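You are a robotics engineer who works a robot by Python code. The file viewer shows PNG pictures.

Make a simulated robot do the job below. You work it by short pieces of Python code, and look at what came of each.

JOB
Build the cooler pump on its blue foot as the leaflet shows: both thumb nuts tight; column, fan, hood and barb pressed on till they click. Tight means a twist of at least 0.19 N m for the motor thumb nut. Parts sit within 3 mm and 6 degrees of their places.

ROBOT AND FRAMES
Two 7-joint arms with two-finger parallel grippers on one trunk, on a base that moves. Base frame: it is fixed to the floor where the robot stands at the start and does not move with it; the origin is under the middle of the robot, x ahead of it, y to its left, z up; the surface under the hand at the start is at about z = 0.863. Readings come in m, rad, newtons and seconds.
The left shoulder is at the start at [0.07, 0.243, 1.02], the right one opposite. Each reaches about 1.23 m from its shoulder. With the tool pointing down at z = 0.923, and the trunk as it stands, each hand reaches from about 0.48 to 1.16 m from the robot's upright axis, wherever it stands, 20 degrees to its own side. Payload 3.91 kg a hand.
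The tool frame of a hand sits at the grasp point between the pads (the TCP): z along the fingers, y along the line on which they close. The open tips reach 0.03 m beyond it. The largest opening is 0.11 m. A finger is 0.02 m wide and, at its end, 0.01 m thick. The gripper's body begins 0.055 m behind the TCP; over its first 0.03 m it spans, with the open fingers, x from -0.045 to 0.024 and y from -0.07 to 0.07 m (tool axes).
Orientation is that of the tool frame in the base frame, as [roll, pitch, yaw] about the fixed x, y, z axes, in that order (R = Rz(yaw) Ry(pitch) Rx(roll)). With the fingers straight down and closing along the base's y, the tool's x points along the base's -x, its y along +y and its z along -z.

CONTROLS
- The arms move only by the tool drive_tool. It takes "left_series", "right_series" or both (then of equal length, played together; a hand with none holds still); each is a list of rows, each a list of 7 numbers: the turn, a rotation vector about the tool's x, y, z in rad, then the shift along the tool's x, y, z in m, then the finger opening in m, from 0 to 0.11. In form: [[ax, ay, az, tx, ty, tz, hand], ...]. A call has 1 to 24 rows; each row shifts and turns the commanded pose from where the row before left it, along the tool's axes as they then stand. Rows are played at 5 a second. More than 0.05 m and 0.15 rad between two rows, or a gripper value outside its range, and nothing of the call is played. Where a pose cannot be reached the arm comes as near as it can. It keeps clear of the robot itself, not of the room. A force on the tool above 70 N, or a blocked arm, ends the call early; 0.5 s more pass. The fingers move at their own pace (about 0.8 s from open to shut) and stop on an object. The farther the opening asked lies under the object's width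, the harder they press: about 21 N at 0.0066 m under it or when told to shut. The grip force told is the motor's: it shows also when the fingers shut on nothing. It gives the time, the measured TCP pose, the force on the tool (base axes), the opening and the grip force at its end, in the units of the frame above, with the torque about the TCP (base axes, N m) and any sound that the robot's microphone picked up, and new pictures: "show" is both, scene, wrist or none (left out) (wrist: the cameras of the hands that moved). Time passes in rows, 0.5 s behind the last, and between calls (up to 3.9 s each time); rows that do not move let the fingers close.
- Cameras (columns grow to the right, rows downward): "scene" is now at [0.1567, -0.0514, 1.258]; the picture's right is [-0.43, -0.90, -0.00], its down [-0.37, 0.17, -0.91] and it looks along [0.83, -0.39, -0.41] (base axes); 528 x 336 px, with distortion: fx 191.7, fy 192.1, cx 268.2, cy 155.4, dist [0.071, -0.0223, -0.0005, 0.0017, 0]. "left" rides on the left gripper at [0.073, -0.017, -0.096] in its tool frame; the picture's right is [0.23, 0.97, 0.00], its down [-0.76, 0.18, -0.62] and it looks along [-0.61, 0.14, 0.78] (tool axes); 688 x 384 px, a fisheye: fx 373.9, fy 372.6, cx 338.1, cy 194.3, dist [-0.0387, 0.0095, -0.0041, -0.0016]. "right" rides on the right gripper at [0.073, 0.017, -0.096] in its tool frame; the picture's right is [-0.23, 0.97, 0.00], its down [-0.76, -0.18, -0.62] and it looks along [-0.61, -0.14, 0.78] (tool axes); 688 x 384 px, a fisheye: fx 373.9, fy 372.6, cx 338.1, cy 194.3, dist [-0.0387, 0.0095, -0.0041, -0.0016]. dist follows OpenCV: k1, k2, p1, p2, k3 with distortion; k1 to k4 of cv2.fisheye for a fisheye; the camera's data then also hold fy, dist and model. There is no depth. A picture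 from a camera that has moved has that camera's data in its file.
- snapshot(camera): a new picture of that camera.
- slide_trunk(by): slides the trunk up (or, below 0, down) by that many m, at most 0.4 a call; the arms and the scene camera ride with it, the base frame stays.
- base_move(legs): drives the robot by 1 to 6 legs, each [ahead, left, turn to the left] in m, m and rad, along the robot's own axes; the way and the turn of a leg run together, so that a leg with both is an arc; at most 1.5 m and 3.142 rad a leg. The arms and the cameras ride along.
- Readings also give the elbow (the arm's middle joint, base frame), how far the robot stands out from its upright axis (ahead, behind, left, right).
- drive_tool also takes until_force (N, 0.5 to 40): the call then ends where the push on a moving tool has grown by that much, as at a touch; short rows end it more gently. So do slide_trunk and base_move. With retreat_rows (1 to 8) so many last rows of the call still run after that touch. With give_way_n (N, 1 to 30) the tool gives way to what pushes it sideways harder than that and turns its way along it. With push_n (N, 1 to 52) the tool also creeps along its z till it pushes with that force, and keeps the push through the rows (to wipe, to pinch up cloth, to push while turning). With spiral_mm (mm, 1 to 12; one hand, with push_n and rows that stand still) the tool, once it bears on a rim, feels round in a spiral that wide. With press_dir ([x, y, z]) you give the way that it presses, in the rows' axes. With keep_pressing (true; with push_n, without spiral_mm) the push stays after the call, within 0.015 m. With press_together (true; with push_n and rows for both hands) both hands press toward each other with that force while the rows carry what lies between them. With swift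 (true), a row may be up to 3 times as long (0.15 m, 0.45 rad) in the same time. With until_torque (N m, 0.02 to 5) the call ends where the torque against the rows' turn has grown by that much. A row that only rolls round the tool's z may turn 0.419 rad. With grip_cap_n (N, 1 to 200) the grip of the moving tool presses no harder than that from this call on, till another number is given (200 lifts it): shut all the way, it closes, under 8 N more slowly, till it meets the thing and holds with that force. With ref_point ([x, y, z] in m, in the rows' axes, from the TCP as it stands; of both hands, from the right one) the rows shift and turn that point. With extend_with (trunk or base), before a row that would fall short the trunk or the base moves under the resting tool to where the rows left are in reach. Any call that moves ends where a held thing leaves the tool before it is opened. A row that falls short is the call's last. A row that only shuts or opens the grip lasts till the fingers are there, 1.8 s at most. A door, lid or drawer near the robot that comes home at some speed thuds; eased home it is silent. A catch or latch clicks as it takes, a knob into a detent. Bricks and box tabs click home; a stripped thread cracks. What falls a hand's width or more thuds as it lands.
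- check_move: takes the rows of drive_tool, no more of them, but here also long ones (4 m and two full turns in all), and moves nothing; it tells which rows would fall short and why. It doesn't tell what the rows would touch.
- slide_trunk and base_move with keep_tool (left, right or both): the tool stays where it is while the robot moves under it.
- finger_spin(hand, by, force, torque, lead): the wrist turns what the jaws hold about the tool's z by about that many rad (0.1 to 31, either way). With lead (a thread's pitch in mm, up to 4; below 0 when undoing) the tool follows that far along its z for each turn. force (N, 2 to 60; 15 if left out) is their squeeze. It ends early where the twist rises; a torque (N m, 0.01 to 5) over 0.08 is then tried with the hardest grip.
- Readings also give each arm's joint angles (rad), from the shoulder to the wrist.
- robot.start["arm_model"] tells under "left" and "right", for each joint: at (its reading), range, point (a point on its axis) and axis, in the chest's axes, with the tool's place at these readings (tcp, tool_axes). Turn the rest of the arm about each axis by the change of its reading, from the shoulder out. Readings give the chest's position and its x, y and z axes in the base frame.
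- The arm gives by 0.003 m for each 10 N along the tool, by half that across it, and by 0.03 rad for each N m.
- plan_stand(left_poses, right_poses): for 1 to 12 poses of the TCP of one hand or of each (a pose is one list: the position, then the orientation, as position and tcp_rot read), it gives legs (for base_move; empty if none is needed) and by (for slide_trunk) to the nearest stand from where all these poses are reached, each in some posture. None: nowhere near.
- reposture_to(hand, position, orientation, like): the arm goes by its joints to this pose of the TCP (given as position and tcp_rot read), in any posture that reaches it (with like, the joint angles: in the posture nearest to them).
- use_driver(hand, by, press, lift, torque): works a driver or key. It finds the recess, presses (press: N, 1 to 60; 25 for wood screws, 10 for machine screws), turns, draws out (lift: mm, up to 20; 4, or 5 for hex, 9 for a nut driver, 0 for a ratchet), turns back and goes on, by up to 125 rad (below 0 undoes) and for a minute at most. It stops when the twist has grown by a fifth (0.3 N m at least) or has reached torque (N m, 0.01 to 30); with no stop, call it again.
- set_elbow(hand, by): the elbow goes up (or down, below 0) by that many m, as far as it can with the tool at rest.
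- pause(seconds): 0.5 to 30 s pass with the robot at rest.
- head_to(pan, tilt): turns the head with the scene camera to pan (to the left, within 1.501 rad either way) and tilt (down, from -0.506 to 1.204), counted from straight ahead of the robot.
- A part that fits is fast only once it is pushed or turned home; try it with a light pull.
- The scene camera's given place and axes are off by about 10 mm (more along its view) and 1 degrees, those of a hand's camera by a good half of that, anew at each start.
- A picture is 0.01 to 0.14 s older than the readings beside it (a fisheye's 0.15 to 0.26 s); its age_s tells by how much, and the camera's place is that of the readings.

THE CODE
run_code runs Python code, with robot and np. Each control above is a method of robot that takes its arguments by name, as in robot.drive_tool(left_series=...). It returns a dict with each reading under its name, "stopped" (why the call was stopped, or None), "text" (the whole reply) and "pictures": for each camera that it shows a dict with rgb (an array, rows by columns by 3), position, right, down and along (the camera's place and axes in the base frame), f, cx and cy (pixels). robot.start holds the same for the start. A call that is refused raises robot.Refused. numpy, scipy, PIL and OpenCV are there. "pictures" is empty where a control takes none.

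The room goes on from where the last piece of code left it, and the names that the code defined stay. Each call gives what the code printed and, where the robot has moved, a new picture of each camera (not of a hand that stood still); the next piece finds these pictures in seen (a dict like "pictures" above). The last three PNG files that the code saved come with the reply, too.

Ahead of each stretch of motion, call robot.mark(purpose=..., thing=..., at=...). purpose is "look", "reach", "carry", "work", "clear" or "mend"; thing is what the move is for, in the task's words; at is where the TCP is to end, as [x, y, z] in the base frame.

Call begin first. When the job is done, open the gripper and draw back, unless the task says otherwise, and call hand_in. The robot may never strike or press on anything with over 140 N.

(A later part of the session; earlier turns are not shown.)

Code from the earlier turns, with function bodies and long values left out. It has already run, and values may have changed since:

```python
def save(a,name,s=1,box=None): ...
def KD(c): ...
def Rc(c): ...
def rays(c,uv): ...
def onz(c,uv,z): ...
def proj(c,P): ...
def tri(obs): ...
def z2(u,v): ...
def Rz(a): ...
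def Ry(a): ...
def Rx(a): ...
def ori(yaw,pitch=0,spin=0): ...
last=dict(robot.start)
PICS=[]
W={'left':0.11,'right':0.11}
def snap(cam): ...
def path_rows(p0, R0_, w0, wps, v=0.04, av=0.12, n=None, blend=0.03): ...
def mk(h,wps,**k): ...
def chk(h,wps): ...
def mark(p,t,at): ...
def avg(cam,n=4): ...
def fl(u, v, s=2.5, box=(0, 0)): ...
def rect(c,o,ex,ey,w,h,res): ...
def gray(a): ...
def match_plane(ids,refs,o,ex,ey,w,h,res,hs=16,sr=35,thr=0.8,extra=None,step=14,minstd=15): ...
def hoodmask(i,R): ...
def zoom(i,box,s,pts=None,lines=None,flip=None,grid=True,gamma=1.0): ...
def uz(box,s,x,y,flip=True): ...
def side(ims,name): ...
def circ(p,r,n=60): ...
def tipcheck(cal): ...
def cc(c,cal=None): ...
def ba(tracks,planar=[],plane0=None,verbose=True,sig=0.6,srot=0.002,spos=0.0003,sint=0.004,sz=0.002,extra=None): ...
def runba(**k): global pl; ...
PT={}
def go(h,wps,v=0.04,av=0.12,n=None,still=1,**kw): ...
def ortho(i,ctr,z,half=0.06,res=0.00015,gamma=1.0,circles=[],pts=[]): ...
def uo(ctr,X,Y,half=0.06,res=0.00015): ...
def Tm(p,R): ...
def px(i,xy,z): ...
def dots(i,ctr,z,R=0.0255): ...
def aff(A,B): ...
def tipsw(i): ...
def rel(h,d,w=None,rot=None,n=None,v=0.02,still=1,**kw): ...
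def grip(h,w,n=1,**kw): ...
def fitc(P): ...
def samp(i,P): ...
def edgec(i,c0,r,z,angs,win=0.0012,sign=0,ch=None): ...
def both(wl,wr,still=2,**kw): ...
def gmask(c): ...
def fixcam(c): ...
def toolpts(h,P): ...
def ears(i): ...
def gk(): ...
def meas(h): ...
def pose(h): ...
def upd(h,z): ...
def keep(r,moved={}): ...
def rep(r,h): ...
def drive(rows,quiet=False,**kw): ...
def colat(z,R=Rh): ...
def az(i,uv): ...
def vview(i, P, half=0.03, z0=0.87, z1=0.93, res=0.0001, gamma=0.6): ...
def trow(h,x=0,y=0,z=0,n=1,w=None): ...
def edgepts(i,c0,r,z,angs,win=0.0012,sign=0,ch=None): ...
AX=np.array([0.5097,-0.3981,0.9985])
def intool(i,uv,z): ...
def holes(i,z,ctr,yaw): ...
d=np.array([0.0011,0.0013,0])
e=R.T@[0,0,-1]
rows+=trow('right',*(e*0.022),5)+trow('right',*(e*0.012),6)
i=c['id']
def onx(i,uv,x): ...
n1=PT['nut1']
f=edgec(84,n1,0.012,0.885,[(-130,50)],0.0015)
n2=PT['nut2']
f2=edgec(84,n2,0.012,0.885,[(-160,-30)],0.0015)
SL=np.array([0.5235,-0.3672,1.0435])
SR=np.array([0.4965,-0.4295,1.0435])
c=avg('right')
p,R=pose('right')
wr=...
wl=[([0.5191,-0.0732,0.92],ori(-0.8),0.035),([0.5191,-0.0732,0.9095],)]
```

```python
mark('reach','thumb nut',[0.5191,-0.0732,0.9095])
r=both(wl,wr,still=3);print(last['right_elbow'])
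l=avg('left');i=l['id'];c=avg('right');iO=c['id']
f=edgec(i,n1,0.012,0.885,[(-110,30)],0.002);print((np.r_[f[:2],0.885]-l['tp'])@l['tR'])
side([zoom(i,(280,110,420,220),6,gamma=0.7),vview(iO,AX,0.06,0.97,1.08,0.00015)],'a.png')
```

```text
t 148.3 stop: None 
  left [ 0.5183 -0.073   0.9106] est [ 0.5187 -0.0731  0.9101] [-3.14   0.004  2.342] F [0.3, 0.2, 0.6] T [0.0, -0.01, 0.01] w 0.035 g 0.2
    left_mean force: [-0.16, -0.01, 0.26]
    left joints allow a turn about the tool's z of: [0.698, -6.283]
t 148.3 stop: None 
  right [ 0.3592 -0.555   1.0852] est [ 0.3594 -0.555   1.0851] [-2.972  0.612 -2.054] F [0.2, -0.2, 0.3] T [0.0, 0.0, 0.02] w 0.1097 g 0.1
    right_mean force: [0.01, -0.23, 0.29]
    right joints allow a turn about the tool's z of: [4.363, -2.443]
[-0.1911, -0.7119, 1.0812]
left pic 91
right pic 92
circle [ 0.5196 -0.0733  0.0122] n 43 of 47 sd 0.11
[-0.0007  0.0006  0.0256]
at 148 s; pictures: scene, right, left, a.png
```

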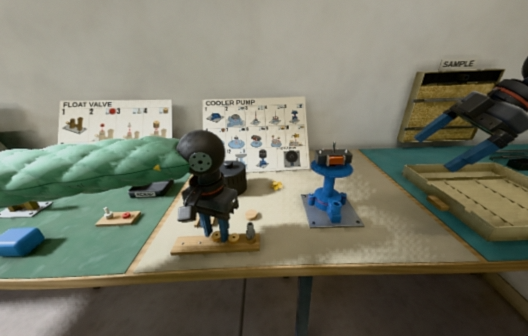

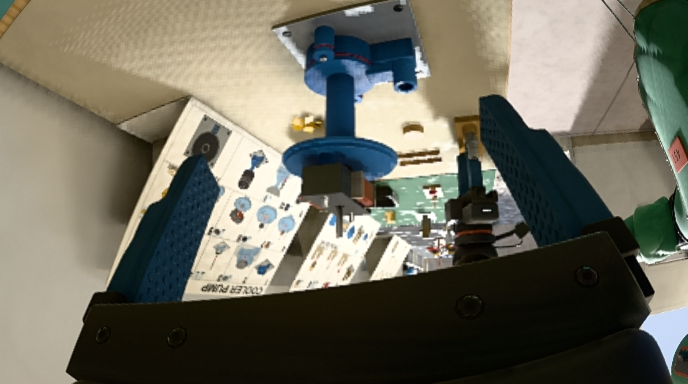

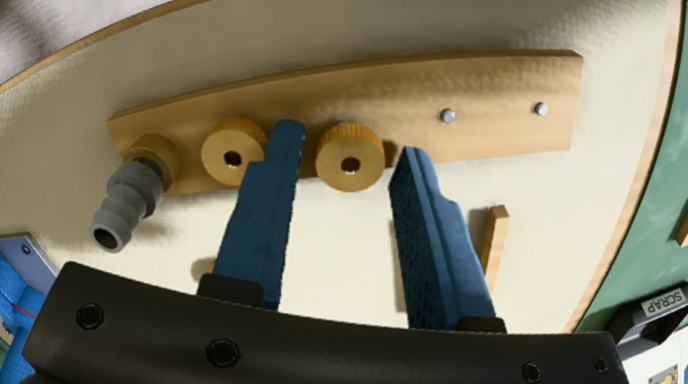

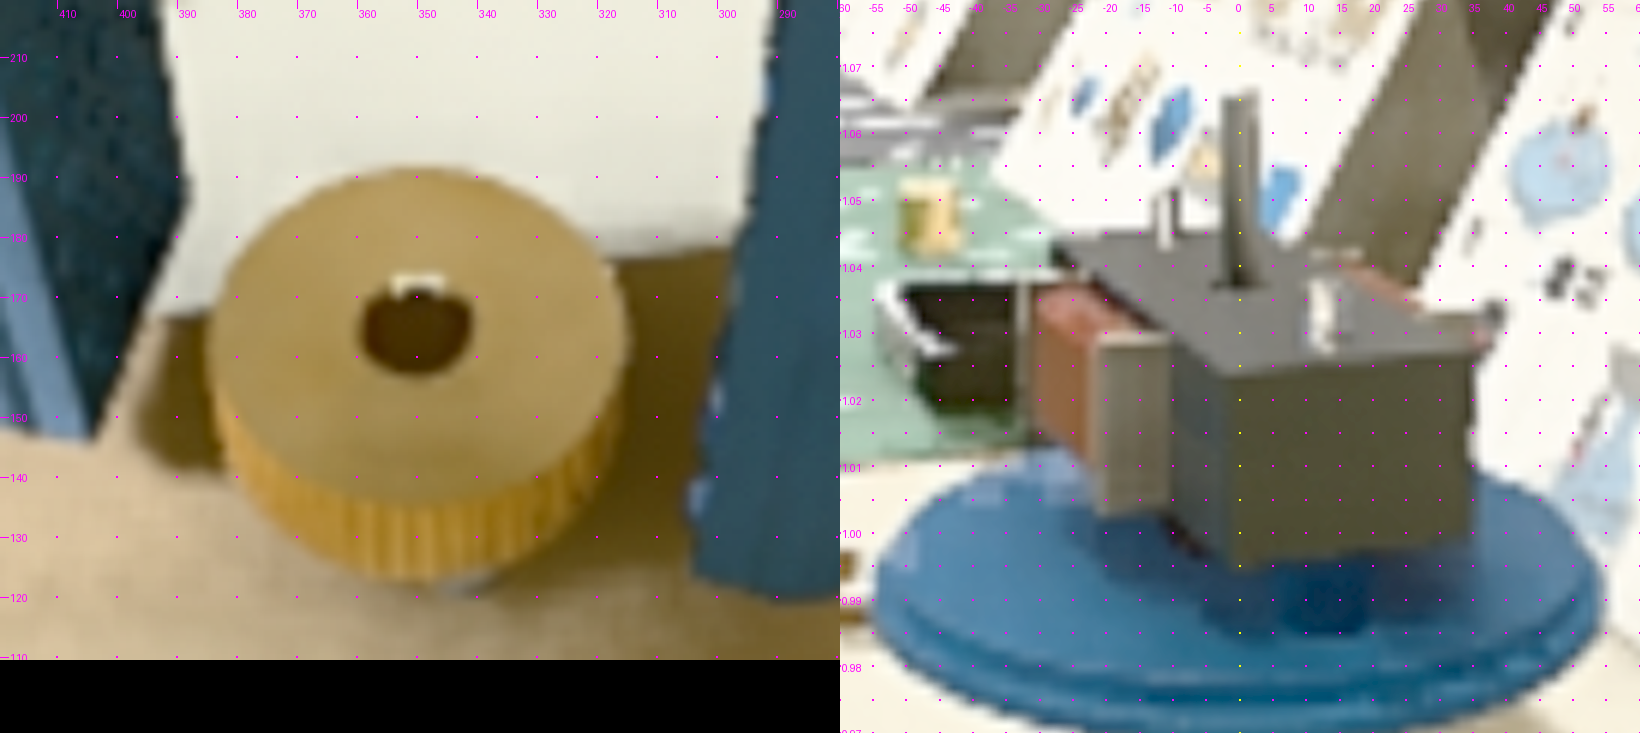

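```python
r=drive({'left':trow('left',-0.0006,0.0006,0.001,1,0.03)+trow('left',n=2,w=0.01)})
l=avg('left');iN=l['id'];NT=intool(iN,(349,166),0.885);zoom(iN,(280,110,420,220),6,gamma=0.7).save('b.png')
p,R=pose('left');NY=2.2
wp=[(p+[0,0,0.03],),(p+[-0.002,-0.03,0.10],ori(-0.3)),([0.505,-0.30,1.135],ori(1.2)),([SR[0],SR[1]+0.005,1.135],ori(NY)),([SR[0],SR[1],1.11],)]
rows=mk('left',wp,av=0.145);print(len(rows))
print(robot.check_move(left_series=mk('left',wp+[([SR[0],SR[1],1.075],),([SR[0],SR[1],1.075],ori(0.4)),([SR[0],SR[1],1.075],ori(-1.3))],n=24))['text'])
```

```text
t 149.4 stop: None 
  left [ 0.518  -0.0718  0.9087] est [ 0.519  -0.0727  0.9093] [3.141 0.003 2.342] F [0.2, -0.2, 0.0] T [-0.01, 0.03, 0.02] w 0.0239 g 20.6
    left_mean force: [0.37, -0.29, -0.23]
    left joints allow a turn about the tool's z of: [0.698, -6.283]
left pic 93
24
every row is in reach
at 149 s; pictures: scene, left, b.png
```

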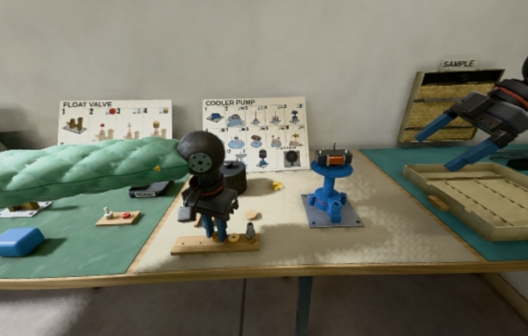

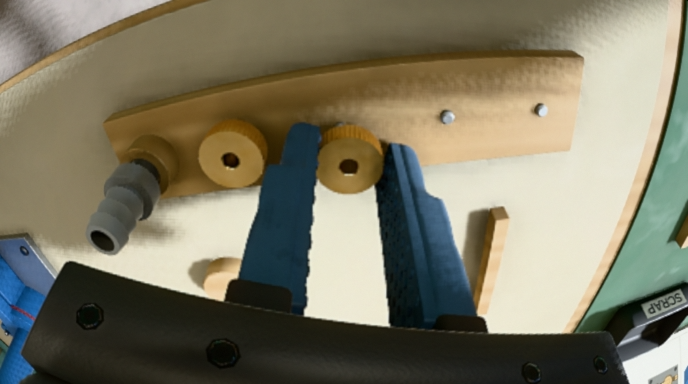

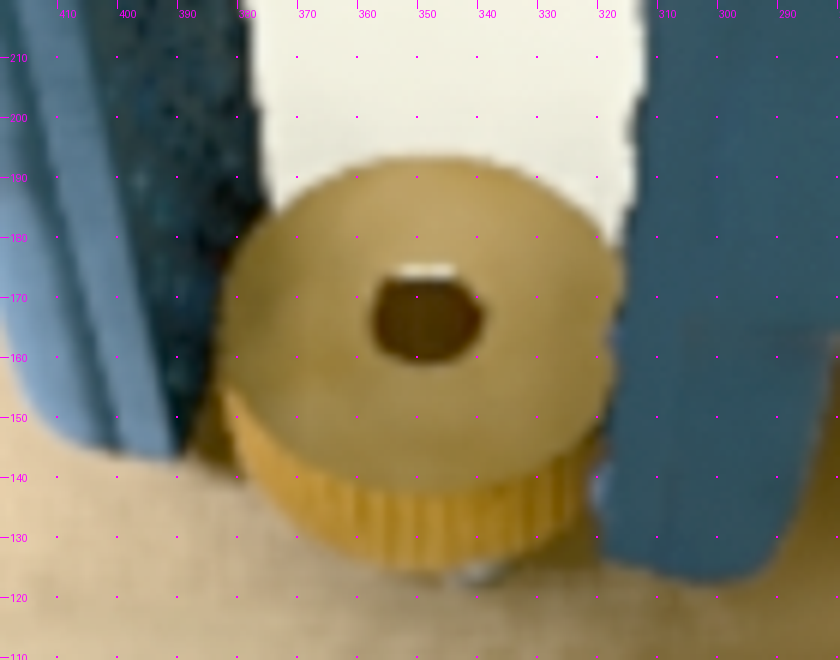

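```python
mark('carry','thumb nut',[SR[0],SR[1],1.08])
r=go('left',wp,av=0.145,still=3);print(last['left_joint angles'],last['left_elbow'])
l=avg('left');i=l['id'];c=avg('right')
NT=intool(iN,uz((280,110,420,220),6,427,314),0.885);print(NT)
side([zoom(i,(270,70,430,210),5.5,gamma=0.7,pts=[SR]),vview(c['id'],SR,0.04,1.02,1.10,0.0001)],'a.png')
```

```text
t 155.5 stop: None 
  left [ 0.4962 -0.4309  1.1095] est [ 0.4963 -0.4306  1.1095] [ 3.14   0.002 -0.946] F [-1.5, 0.9, -0.3] T [-0.01, 0.03, -0.04] w 0.0239 g 21.1
    left_mean force: [0.15, -0.31, -0.53]
    left joints allow a turn about the tool's z of: [3.84, -0.873]
[2.265, -0.244, -1.674, 1.428, -0.859, 1.422, 0.637] [0.4678, 0.075, 1.3529]
left pic 94
right pic 95
[-0.0012  0.0002  0.0245]
at 156 s; pictures: scene, left, a.png
```

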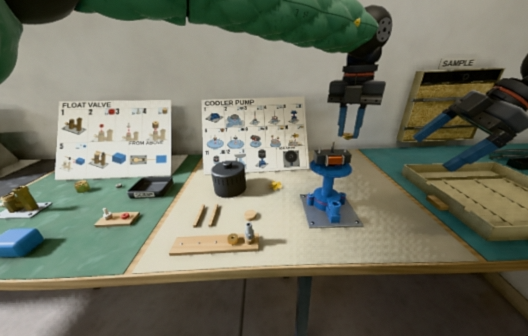

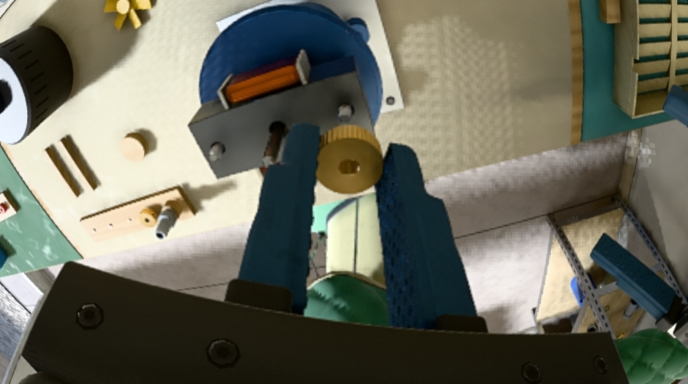

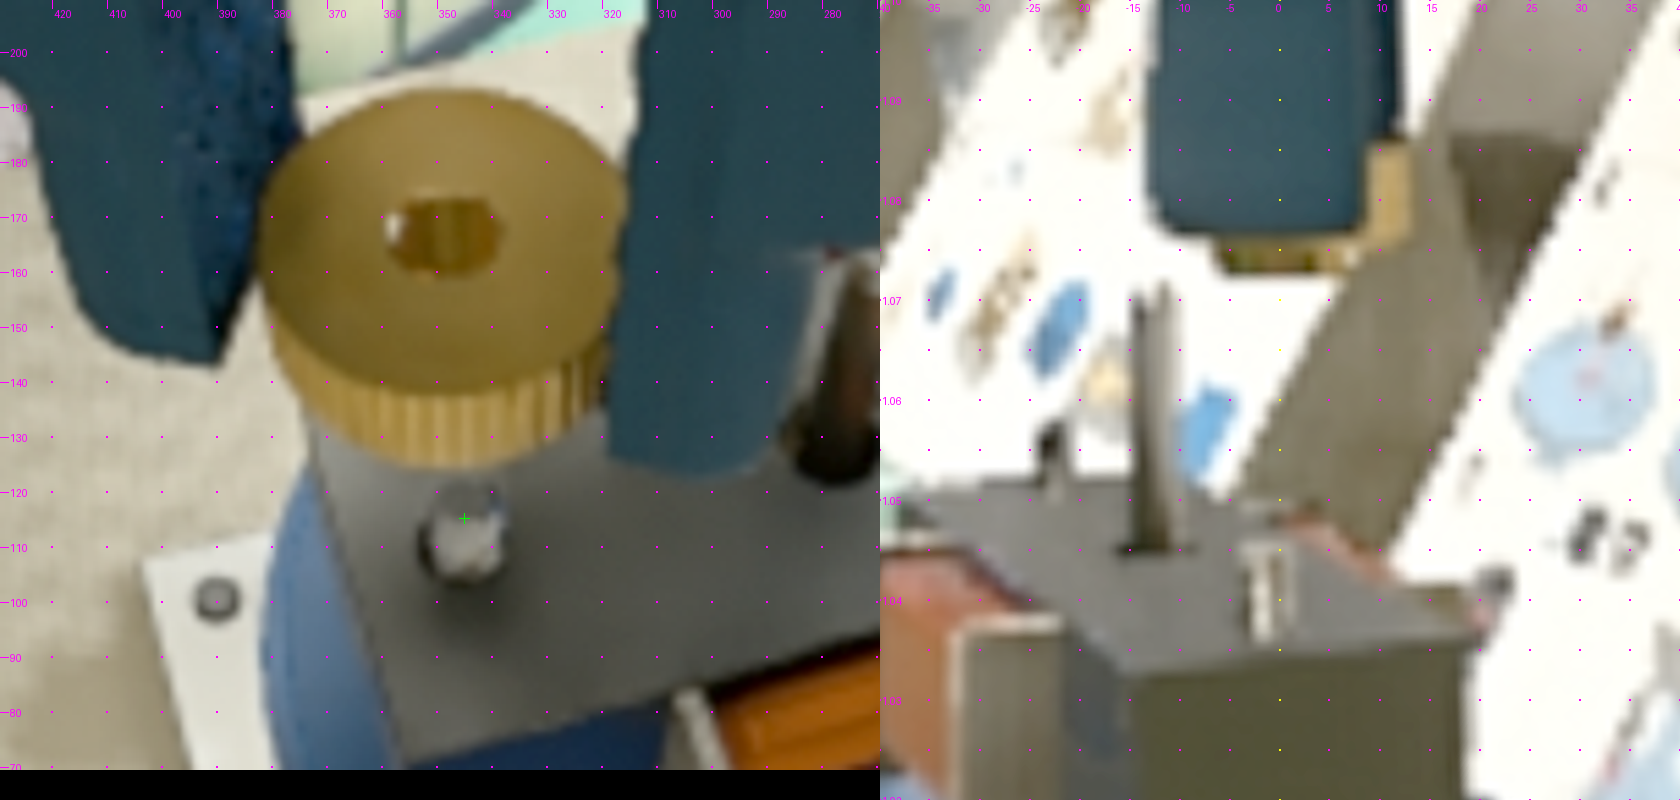

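```python
a=intool(94,(344.3,116.5),1.0438);print(a,a-NT)
r=drive({'left':trow('left',-0.0013,(a-NT)[1],0.02,2)+trow('left',0,0,0.0065,2)+trow('left',n=2)})
l=avg('left');i=l['id'];c=avg('right')
side([zoom(i,(250,70,430,210),5,gamma=0.7,pts=[SR]),vview(c['id'],SR,0.025,1.025,1.075,0.00006)],'a.png')
for j in(94,i):
    g=edgec(j,AX,0.055,0.9942,[(-115,-5)],0.003,sign=1,ch=[1,0,-1]);print((np.r_[g[:2],0.9942]-PICS[j]['tp'])@PICS[j]['tR'])
```

```text
[-0.0015 -0.0009  0.0657] [-0.0003 -0.001   0.0412]
t 156.8 stop: None 
  left [ 0.4979 -0.4286  1.0818] est [ 0.4972 -0.4288  1.0825] [ 3.14   0.002 -0.946] F [-0.1, -0.5, -0.2] T [0.02, 0.03, 0.0] w 0.0239 g 21.5
    left_mean force: [0.04, -0.23, -0.35]
    left joints allow a turn about the tool's z of: [3.84, -0.873]
left pic 96
right pic 97
circle [ 0.5139 -0.4057  0.0488] n 32 of 37 sd 0.85
[-0.0099 -0.0288  0.1153]
circle [ 0.5115 -0.4     0.053 ] n 28 of 37 sd 0.43
[-0.0153 -0.0288  0.0885]
at 157 s; pictures: scene, left, a.png
```

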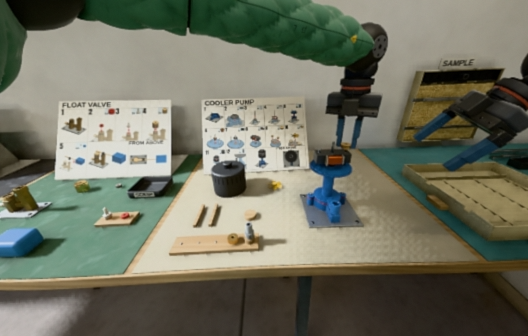

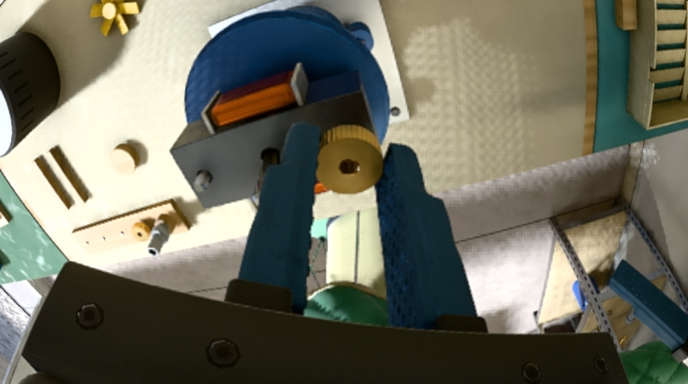

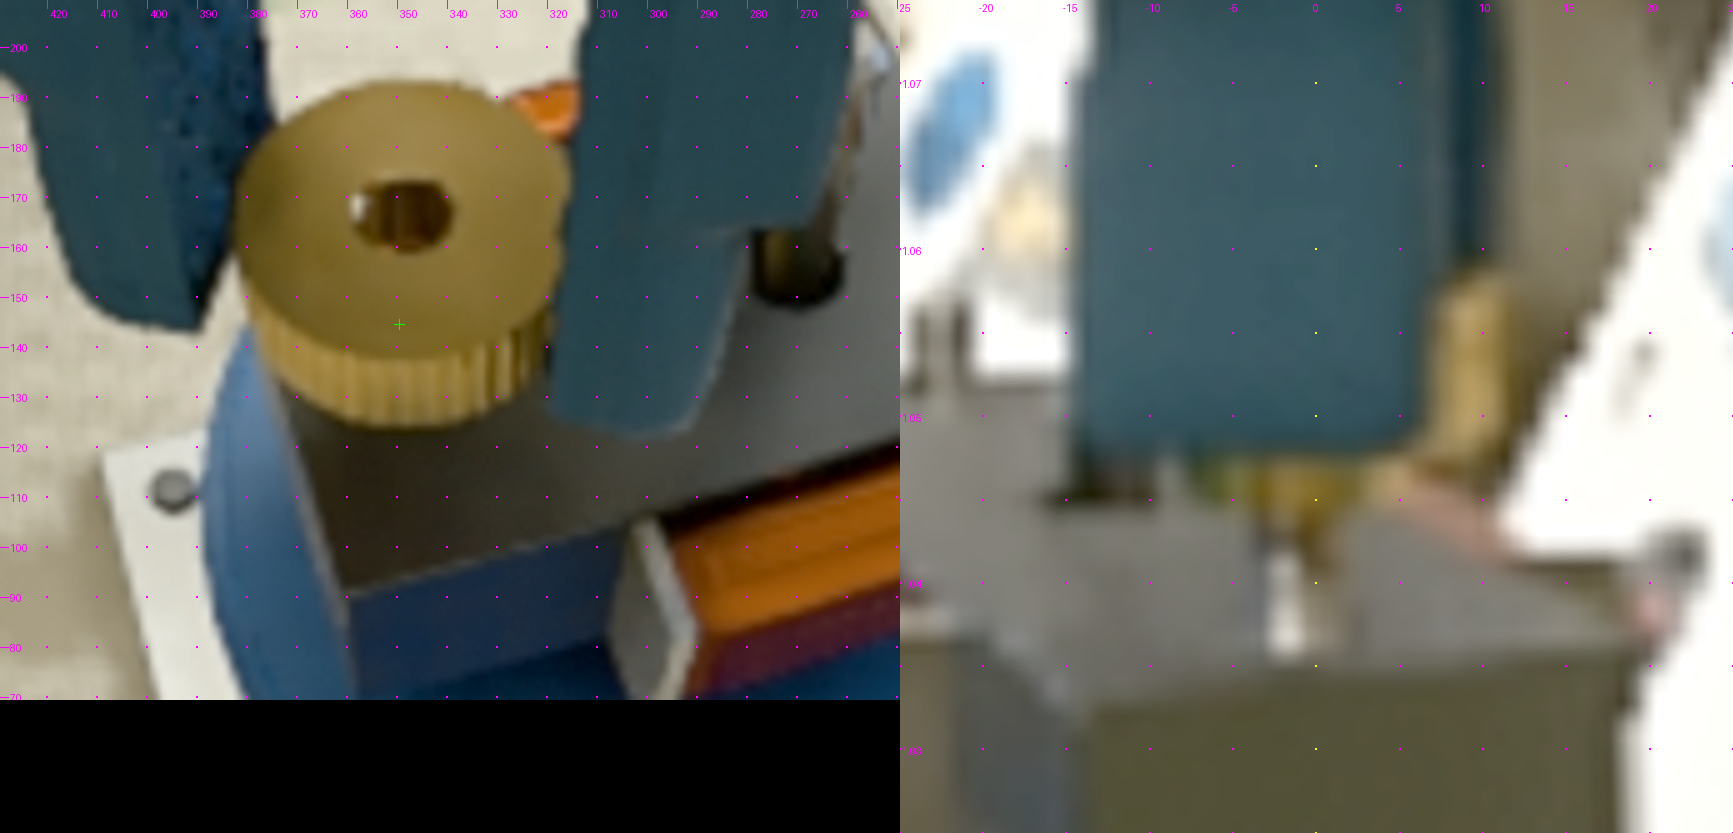

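```python
mark('work','thumb nut',[SR[0],SR[1],1.071])
r=drive({'left':trow('left',n=4)},push_n=4)
z0=meas('left')[0][2]
c=avg('right');A_=vview(c['id'],SR,0.025,1.025,1.075,0.00007)
side([A_],'a.png')
```

```text
t 157.8 stop: None 
  left [ 0.4969 -0.4286  1.0769] est [ 0.4969 -0.4286  1.0769] [ 3.138  0.002 -0.946] F [-1.4, -1.8, 2.4] T [-0.01, 0.08, -0.01] w 0.0239 g 20.6
    left_mean force: [-0.52, -0.78, 0.28]
    left joints allow a turn about the tool's z of: [3.84, -0.873]
right pic 98
at 158 s; pictures: scene, left, a.png
```

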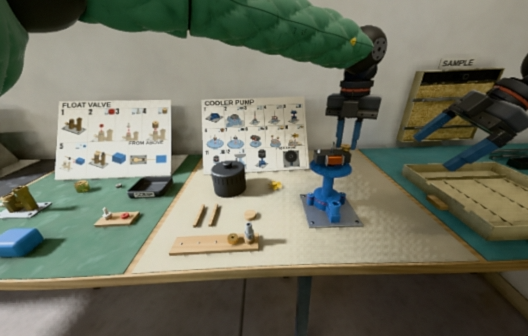

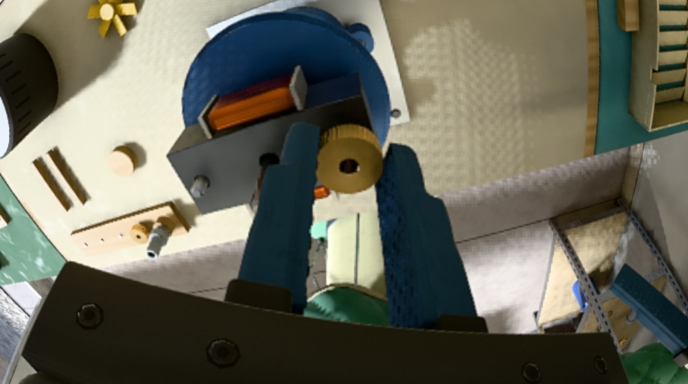

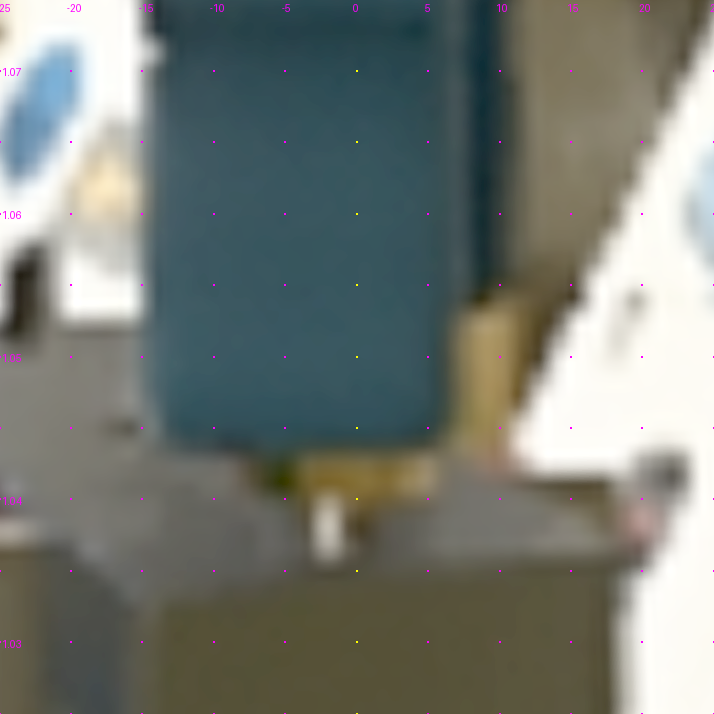

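```python
def spinrows(h,a,n): return [[0,0,a/n,0,0,0,W[h]]]*n
r=drive({'left':trow('left',n=1)+spinrows('left',3.5,12)+trow('left',n=1)},push_n=5,until_torque=0.2)
c=avg('right');l=avg('left')
side([A_,vview(c['id'],SR,0.025,1.025,1.075,0.00007)],'a.png')
```

```text
t 161.0 stop: None 
  left [ 0.496  -0.4282  1.077 ] est [ 0.496  -0.4282  1.077 ] [ 3.141 -0.004  1.841] F [-1.2, -0.7, 4.5] T [0.01, -0.03, 0.01] w 0.0239 g 20.8
    left joints allow a turn about the tool's z of: [0.349, -4.712]
right pic 99
left pic 100
at 161 s; pictures: scene, left, a.png
```

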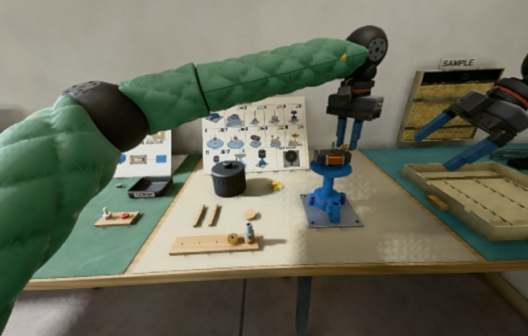

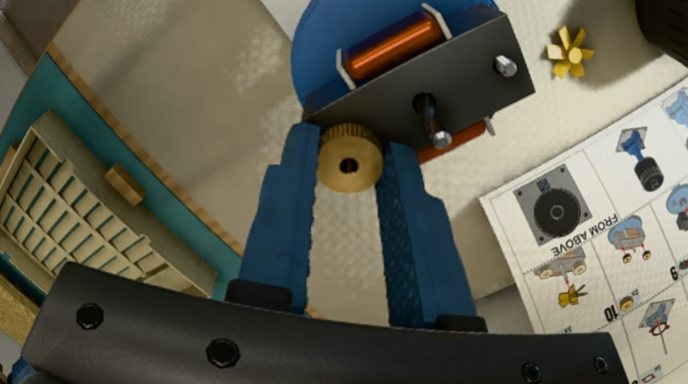

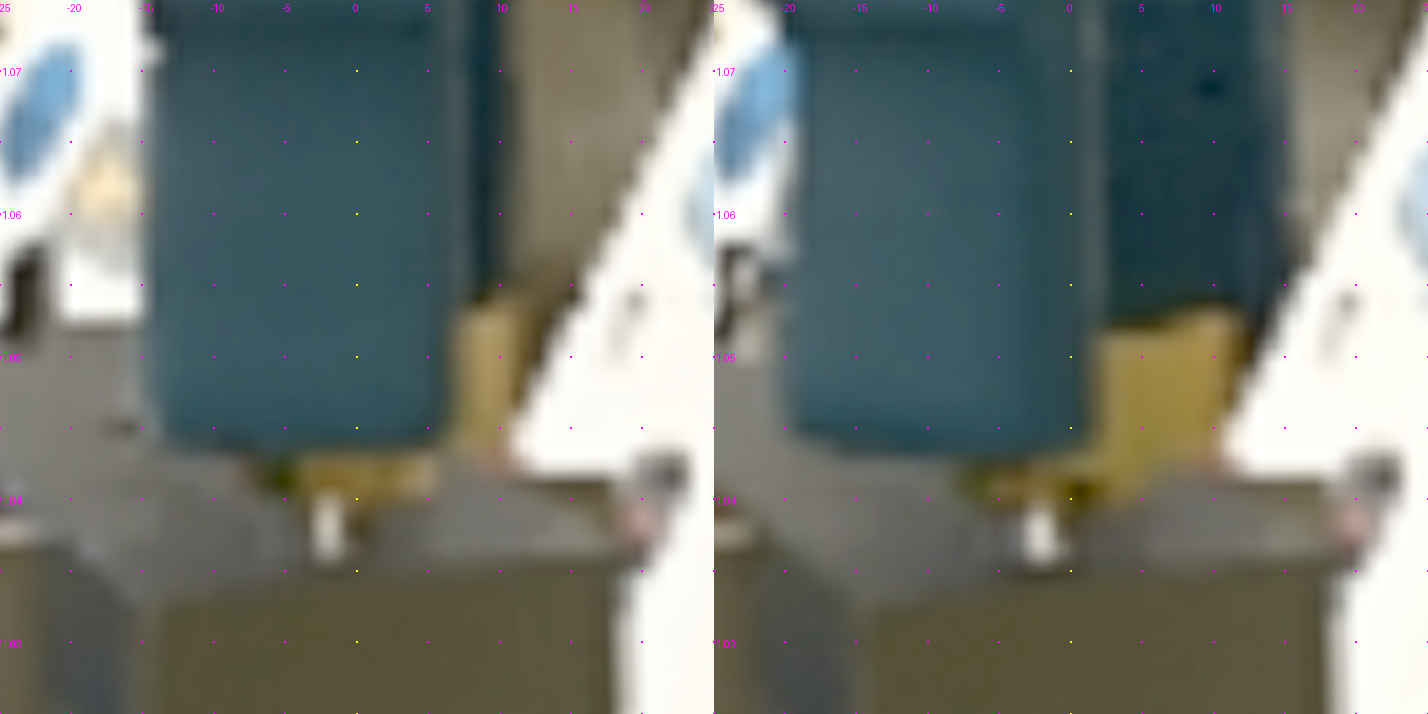

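```python
drive({'left':trow('left',0,0,-0.0013,1)})
r=robot.finger_spin(hand='left',by=31,force=20,torque=0.27,lead=1.0);keep(r,{'left':None});W['left']=r['left_width'];rep(r,'left')
c=avg('right');l=avg('left')
side([vview(c['id'],SR,0.025,1.025,1.075,0.00007),zoom(l['id'],(280,110,420,220),6,gamma=0.7)],'a.png')
```

```text
t 161.5 stop: None 
  left [ 0.496  -0.4283  1.077 ] est [ 0.4958 -0.4283  1.078 ] [ 3.141 -0.005  1.841] F [-0.9, 0.6, 1.3] T [-0.01, -0.01, 0.07] w 0.0239 g 20.4
    left joints allow a turn about the tool's z of: [0.349, -4.363]
t 229.2 stop: the twist at the wrist rose to the torque asked for 
  left [ 0.4961 -0.4297  1.0755] est [ 0.4961 -0.4297  1.0755] [ 3.14   0.005 -1.257] F [-0.5, 1.1, 0.7] T [0.01, -0.02, 0.0] w 0.0378 g 0.2
    left_mean force: [0.32, -0.23, -0.4]
    fingers rolled: 22.829
    strokes: 11
right pic 101
left pic 102
at 229 s; pictures: scene, left, a.png
```

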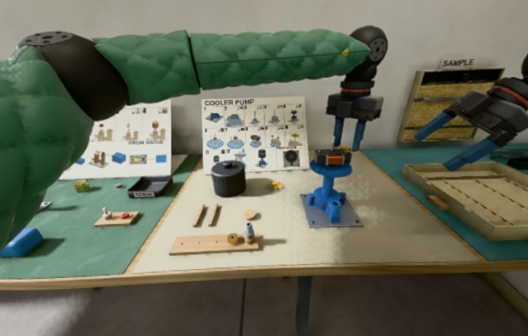

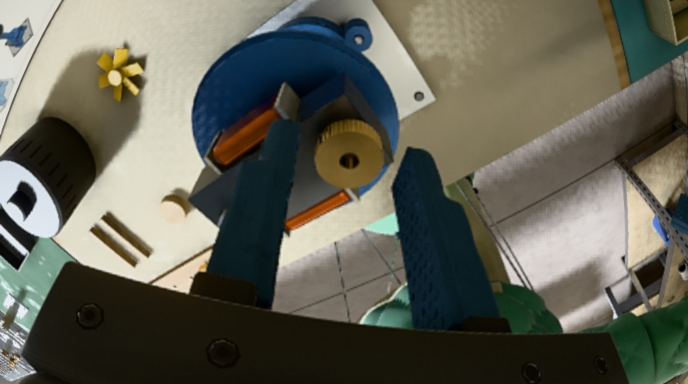

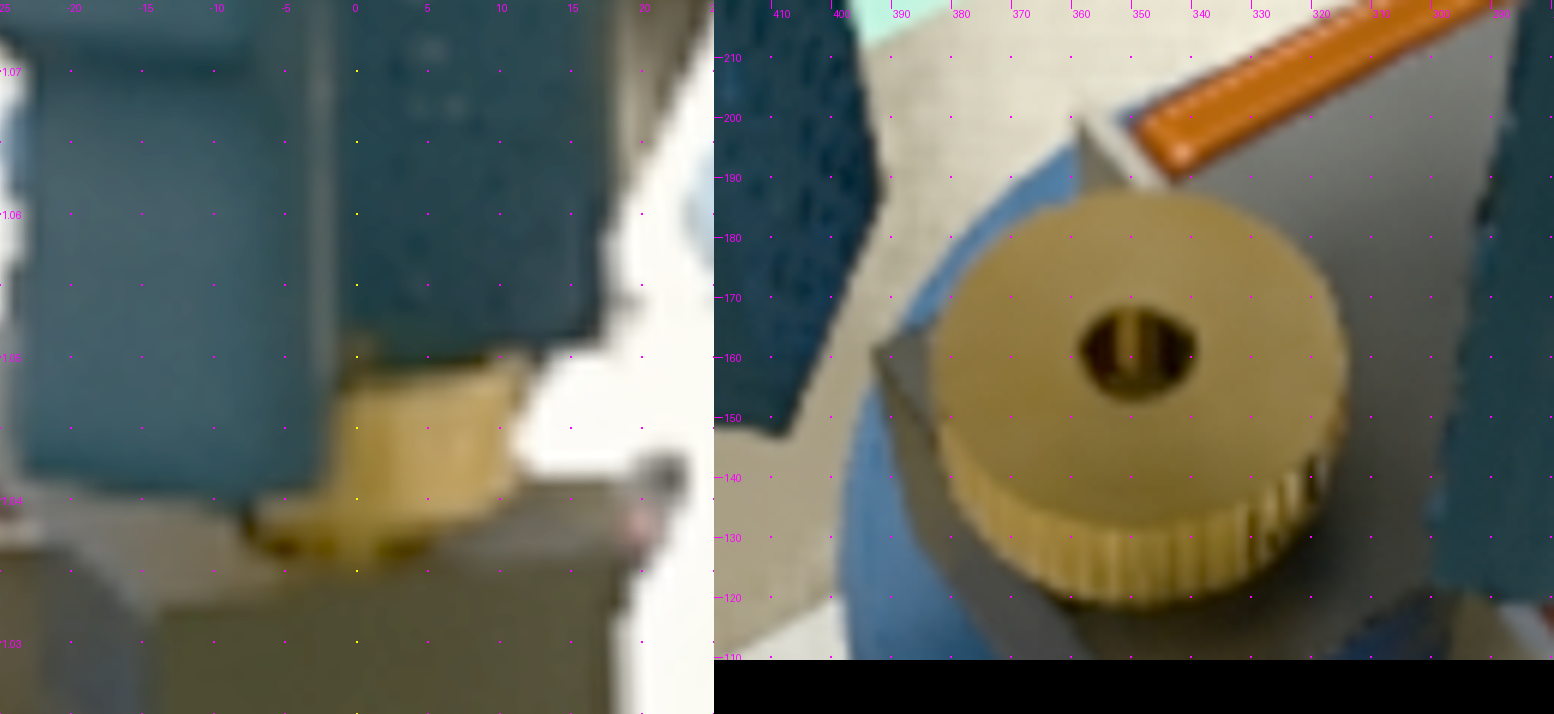

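```python
print(intool(102,uz((280,110,420,220),6,1137-714,352),1.049))
p,R=pose('left');n2=np.array([0.4945,-0.1079,0.885])
mark('reach','thumb nut',[n2[0],n2[1],0.9085])
wp=[(p+[0,0,0.035],),(p+[0,0.03,0.05],),([0.495,-0.33,1.12],),([n2[0],n2[1]-0.015,1.02],ori(1.7),0.035),([n2[0],n2[1],0.985],),([n2[0],n2[1],0.922],)]
chk('left',wp)
r=go('left',wp,v=0.036,still=3);print(last['left_elbow'])
l=avg('left');i=l['id'];c=avg('right')
f=edgec(i,n2,0.012,0.885,[(30,190)],0.003);a=(np.r_[f[:2],0.885]-l['tp'])@l['tR'];print(a)
side([zoom(i,(280,90,420,200),6,gamma=0.7,lines=[circ([*f[:2],0.885],f[2],30)]),vview(c['id'],SR,0.03,1.025,1.075,0.00007)],'a.png')
```

```text
[-0.0002  0.0002  0.0273]
every row is in reach
t 233.0 stop: None 
  left [ 0.4941 -0.1104  0.919 ] est [ 0.4942 -0.1097  0.9198] [-3.138 -0.001 -1.443] F [0.0, 0.5, 0.3] T [0.02, 0.02, 0.0] w 0.0349 g 0.2
    left_mean force: [0.03, -0.15, 0.08]
    left joints allow a turn about the tool's z of: [3.316, -3.665]
[0.5818, 0.3879, 1.1271]
left pic 103
right pic 104
circle [ 0.495  -0.108   0.0121] n 46 of 54 sd 0.08
[-0.0021 -0.0007  0.0355]
at 233 s; pictures: scene, left, a.png
```

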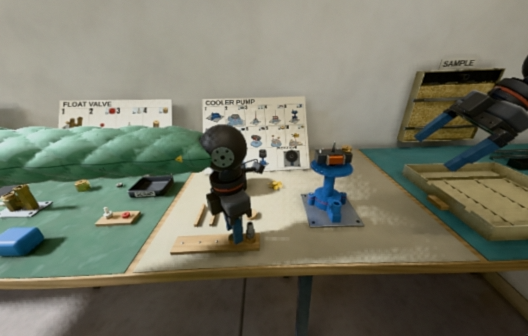

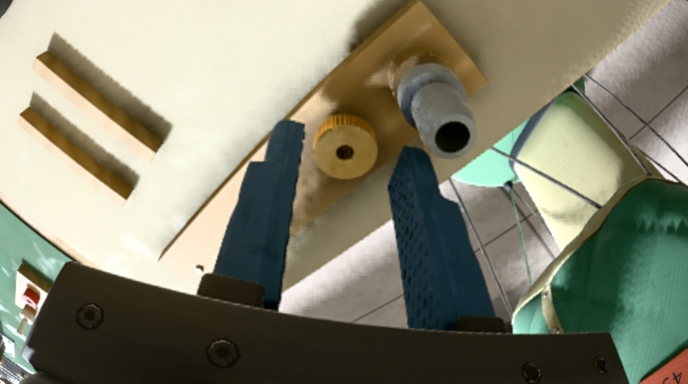

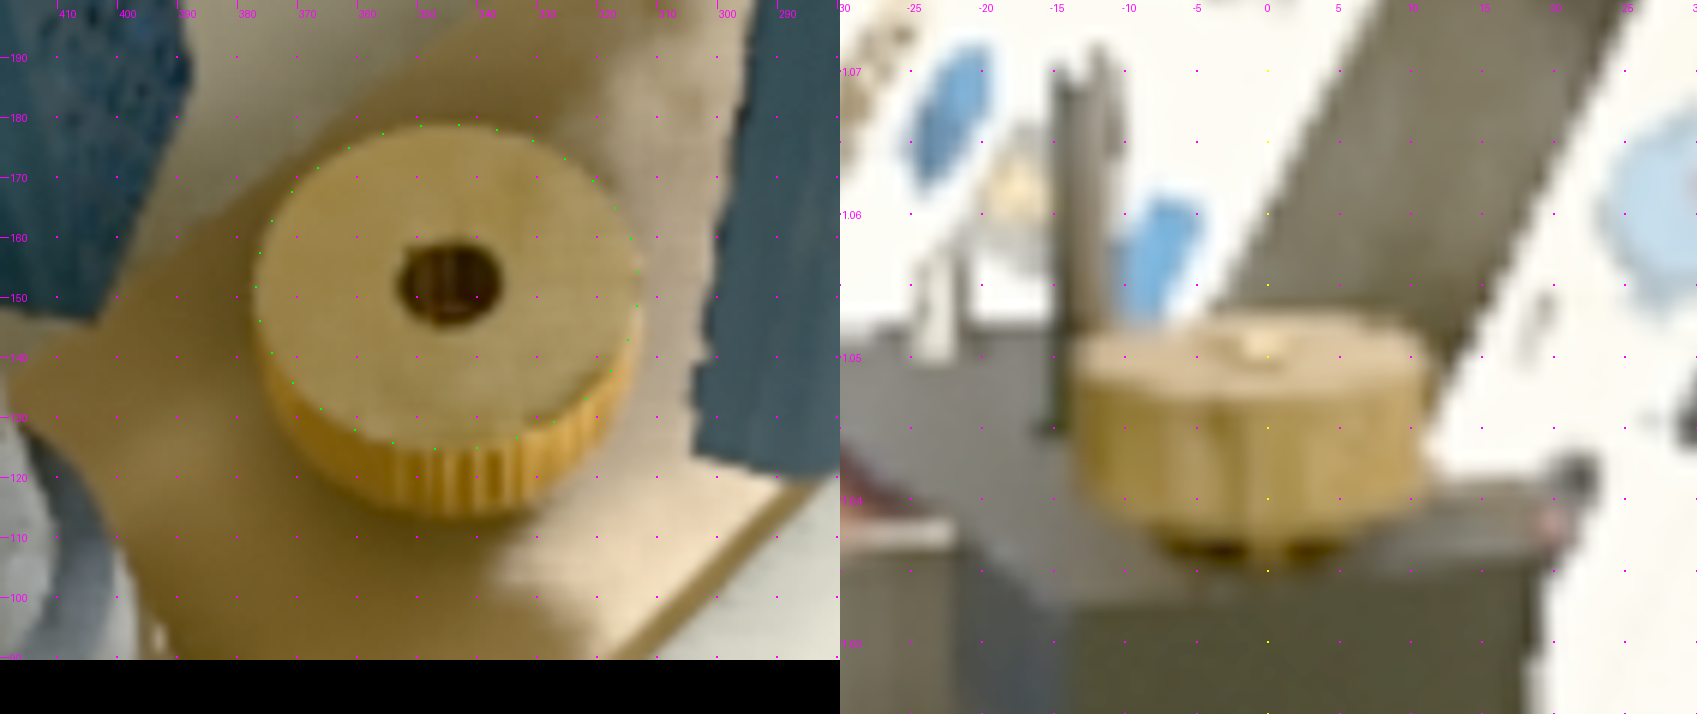

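```python
r=drive({'left':trow('left',-0.0015,-0.0008,0.0128,2,0.031)+trow('left',n=1,w=0.031)+trow('left',n=2,w=0.01)})
l=avg('left');iN=l['id']
f=edgec(iN,n2,0.012,0.885,[(75,160)],0.002);print((np.r_[f[:2],0.885]-l['tp'])@l['tR'])
p,R=pose('left')
mark('carry','thumb nut',[SL[0],SL[1],1.076])
wp=[(p+[0,0,0.075],),(p+[0.003,-0.03,0.13],),([0.52,-0.31,1.13],ori(2.1)),([SL[0],SL[1]+0.005,1.128],ori(NY)),([SL[0],SL[1],1.108],)]
r=go('left',wp,v=0.036,still=3)
l=avg('left');i=l['id'];c=avg('right')
side([zoom(i,(270,70,430,210),5.5,gamma=0.6,pts=[SL]),vview(c['id'],SL,0.04,1.02,1.10,0.0001)],'a.png')
```

```text
t 234.5 stop: None 
  left [ 0.4945 -0.1074  0.9079] est [ 0.4949 -0.1081  0.9078] [-3.14  -0.002 -1.443] F [0.7, -0.6, -0.8] T [0.03, 0.02, 0.01] w 0.0242 g 21.1
    left_mean force: [-0.1, 0.09, 0.13]
    left joints allow a turn about the tool's z of: [3.316, -3.665]
left pic 105
circle [ 0.4947 -0.1077  0.0115] n 28 of 29 sd 0.12
[-0.0009  0.0004  0.023 ]
t 237.8 stop: None 
  left [ 0.5227 -0.3663  1.106 ] est [ 0.5229 -0.3666  1.1066] [-3.142 -0.001 -0.946] F [-0.3, 1.2, -1.2] T [0.01, 0.02, -0.03] w 0.0242 g 21.3
    left_mean force: [-0.04, 0.24, -0.5]
    left joints allow a turn about the tool's z of: [3.84, -2.618]
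left pic 106
right pic 107
at 238 s; pictures: scene, left, a.png
```

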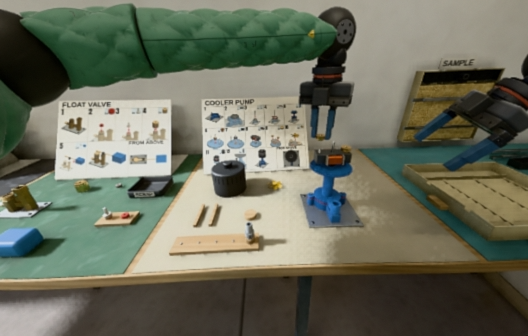

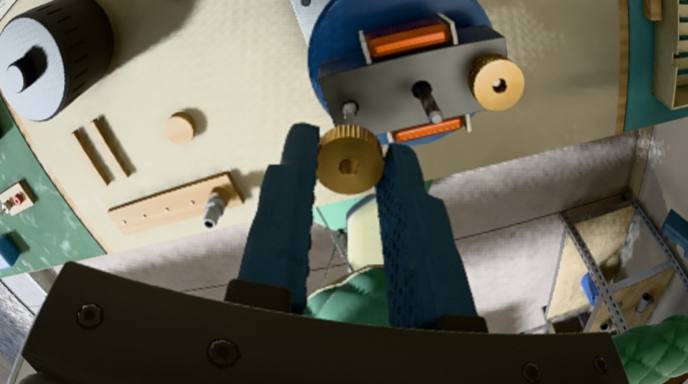

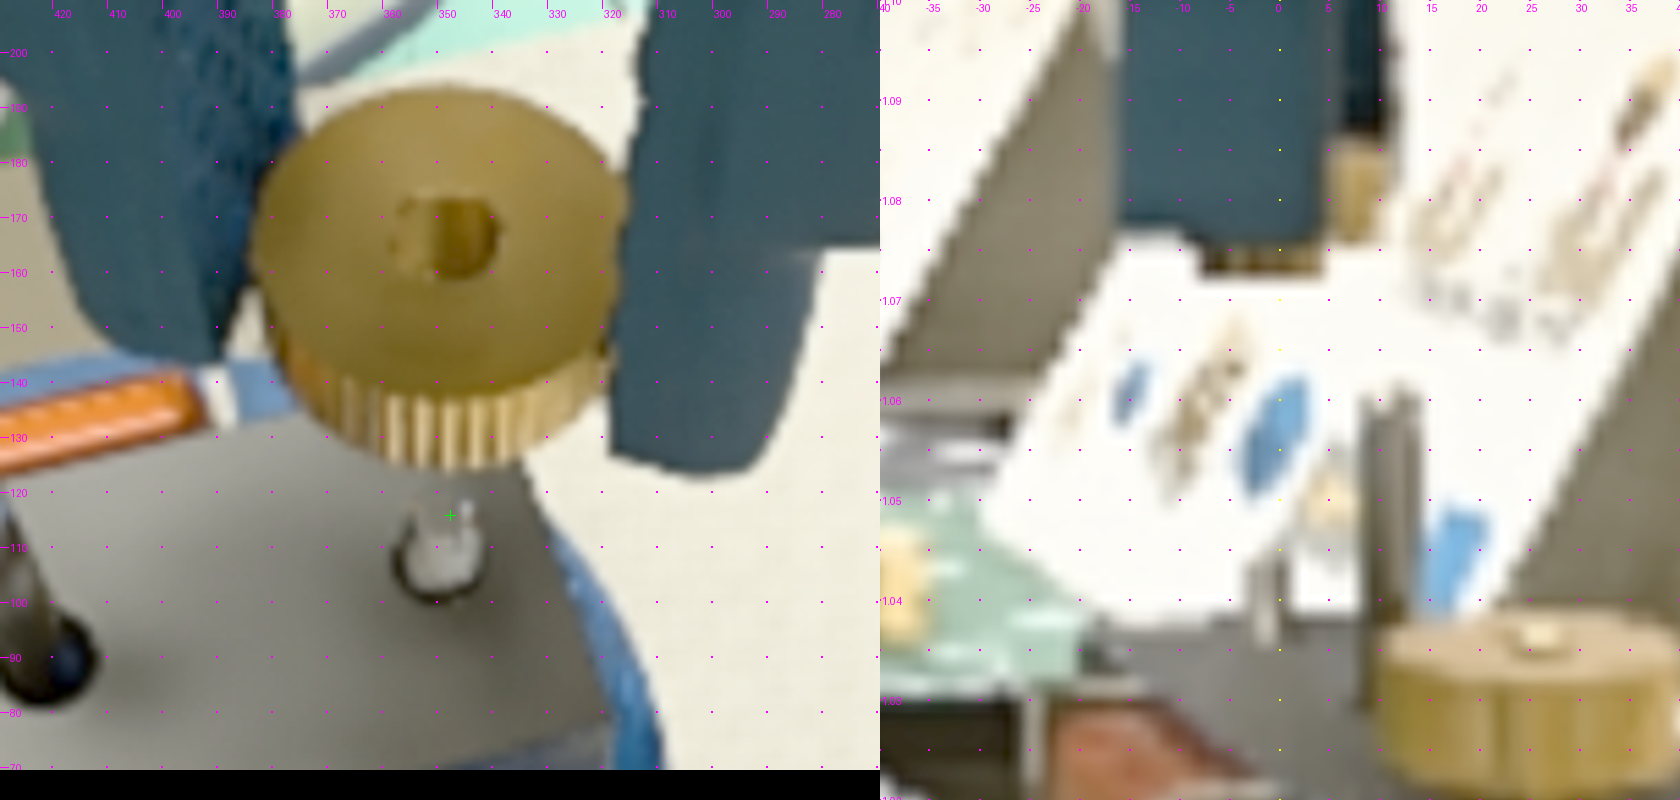

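```python
a=intool(106,(350,115),1.0438);NT=intool(106,(348.8,166.8),PICS[106]['tp'][2]-0.023);print(a,NT,a-NT)
r=drive({'left':trow('left',0.0008,(a-NT)[1],0.02,2)+trow('left',0,0,0.006,2)+trow('left',n=2)})
l=avg('left');i=l['id'];c=avg('right')
side([zoom(i,(290,70,470,210),5,gamma=0.6,pts=[SL,[AX[0],AX[1],1.036]]),vview(c['id'],SL,0.025,1.025,1.075,0.00006)],'a.png')
print(proj(cc(106),[AX[0],AX[1],1.036]))
```

```text
[0.001  0.0011 0.0633] [-0.    -0.     0.023] [0.001  0.0011 0.0403]
t 239.1 stop: None 
  left [ 0.5231 -0.3675  1.0822] est [ 0.5231 -0.3678  1.0816] [-3.142  0.001 -0.946] F [0.6, 1.0, -0.4] T [-0.02, 0.01, 0.02] w 0.0242 g 20.9
    left_mean force: [-0.27, -0.02, -0.24]
    left joints allow a turn about the tool's z of: [3.84, -2.618]
left pic 108
right pic 109
[418.981   91.6106]
at 239 s; pictures: scene, left, a.png
```

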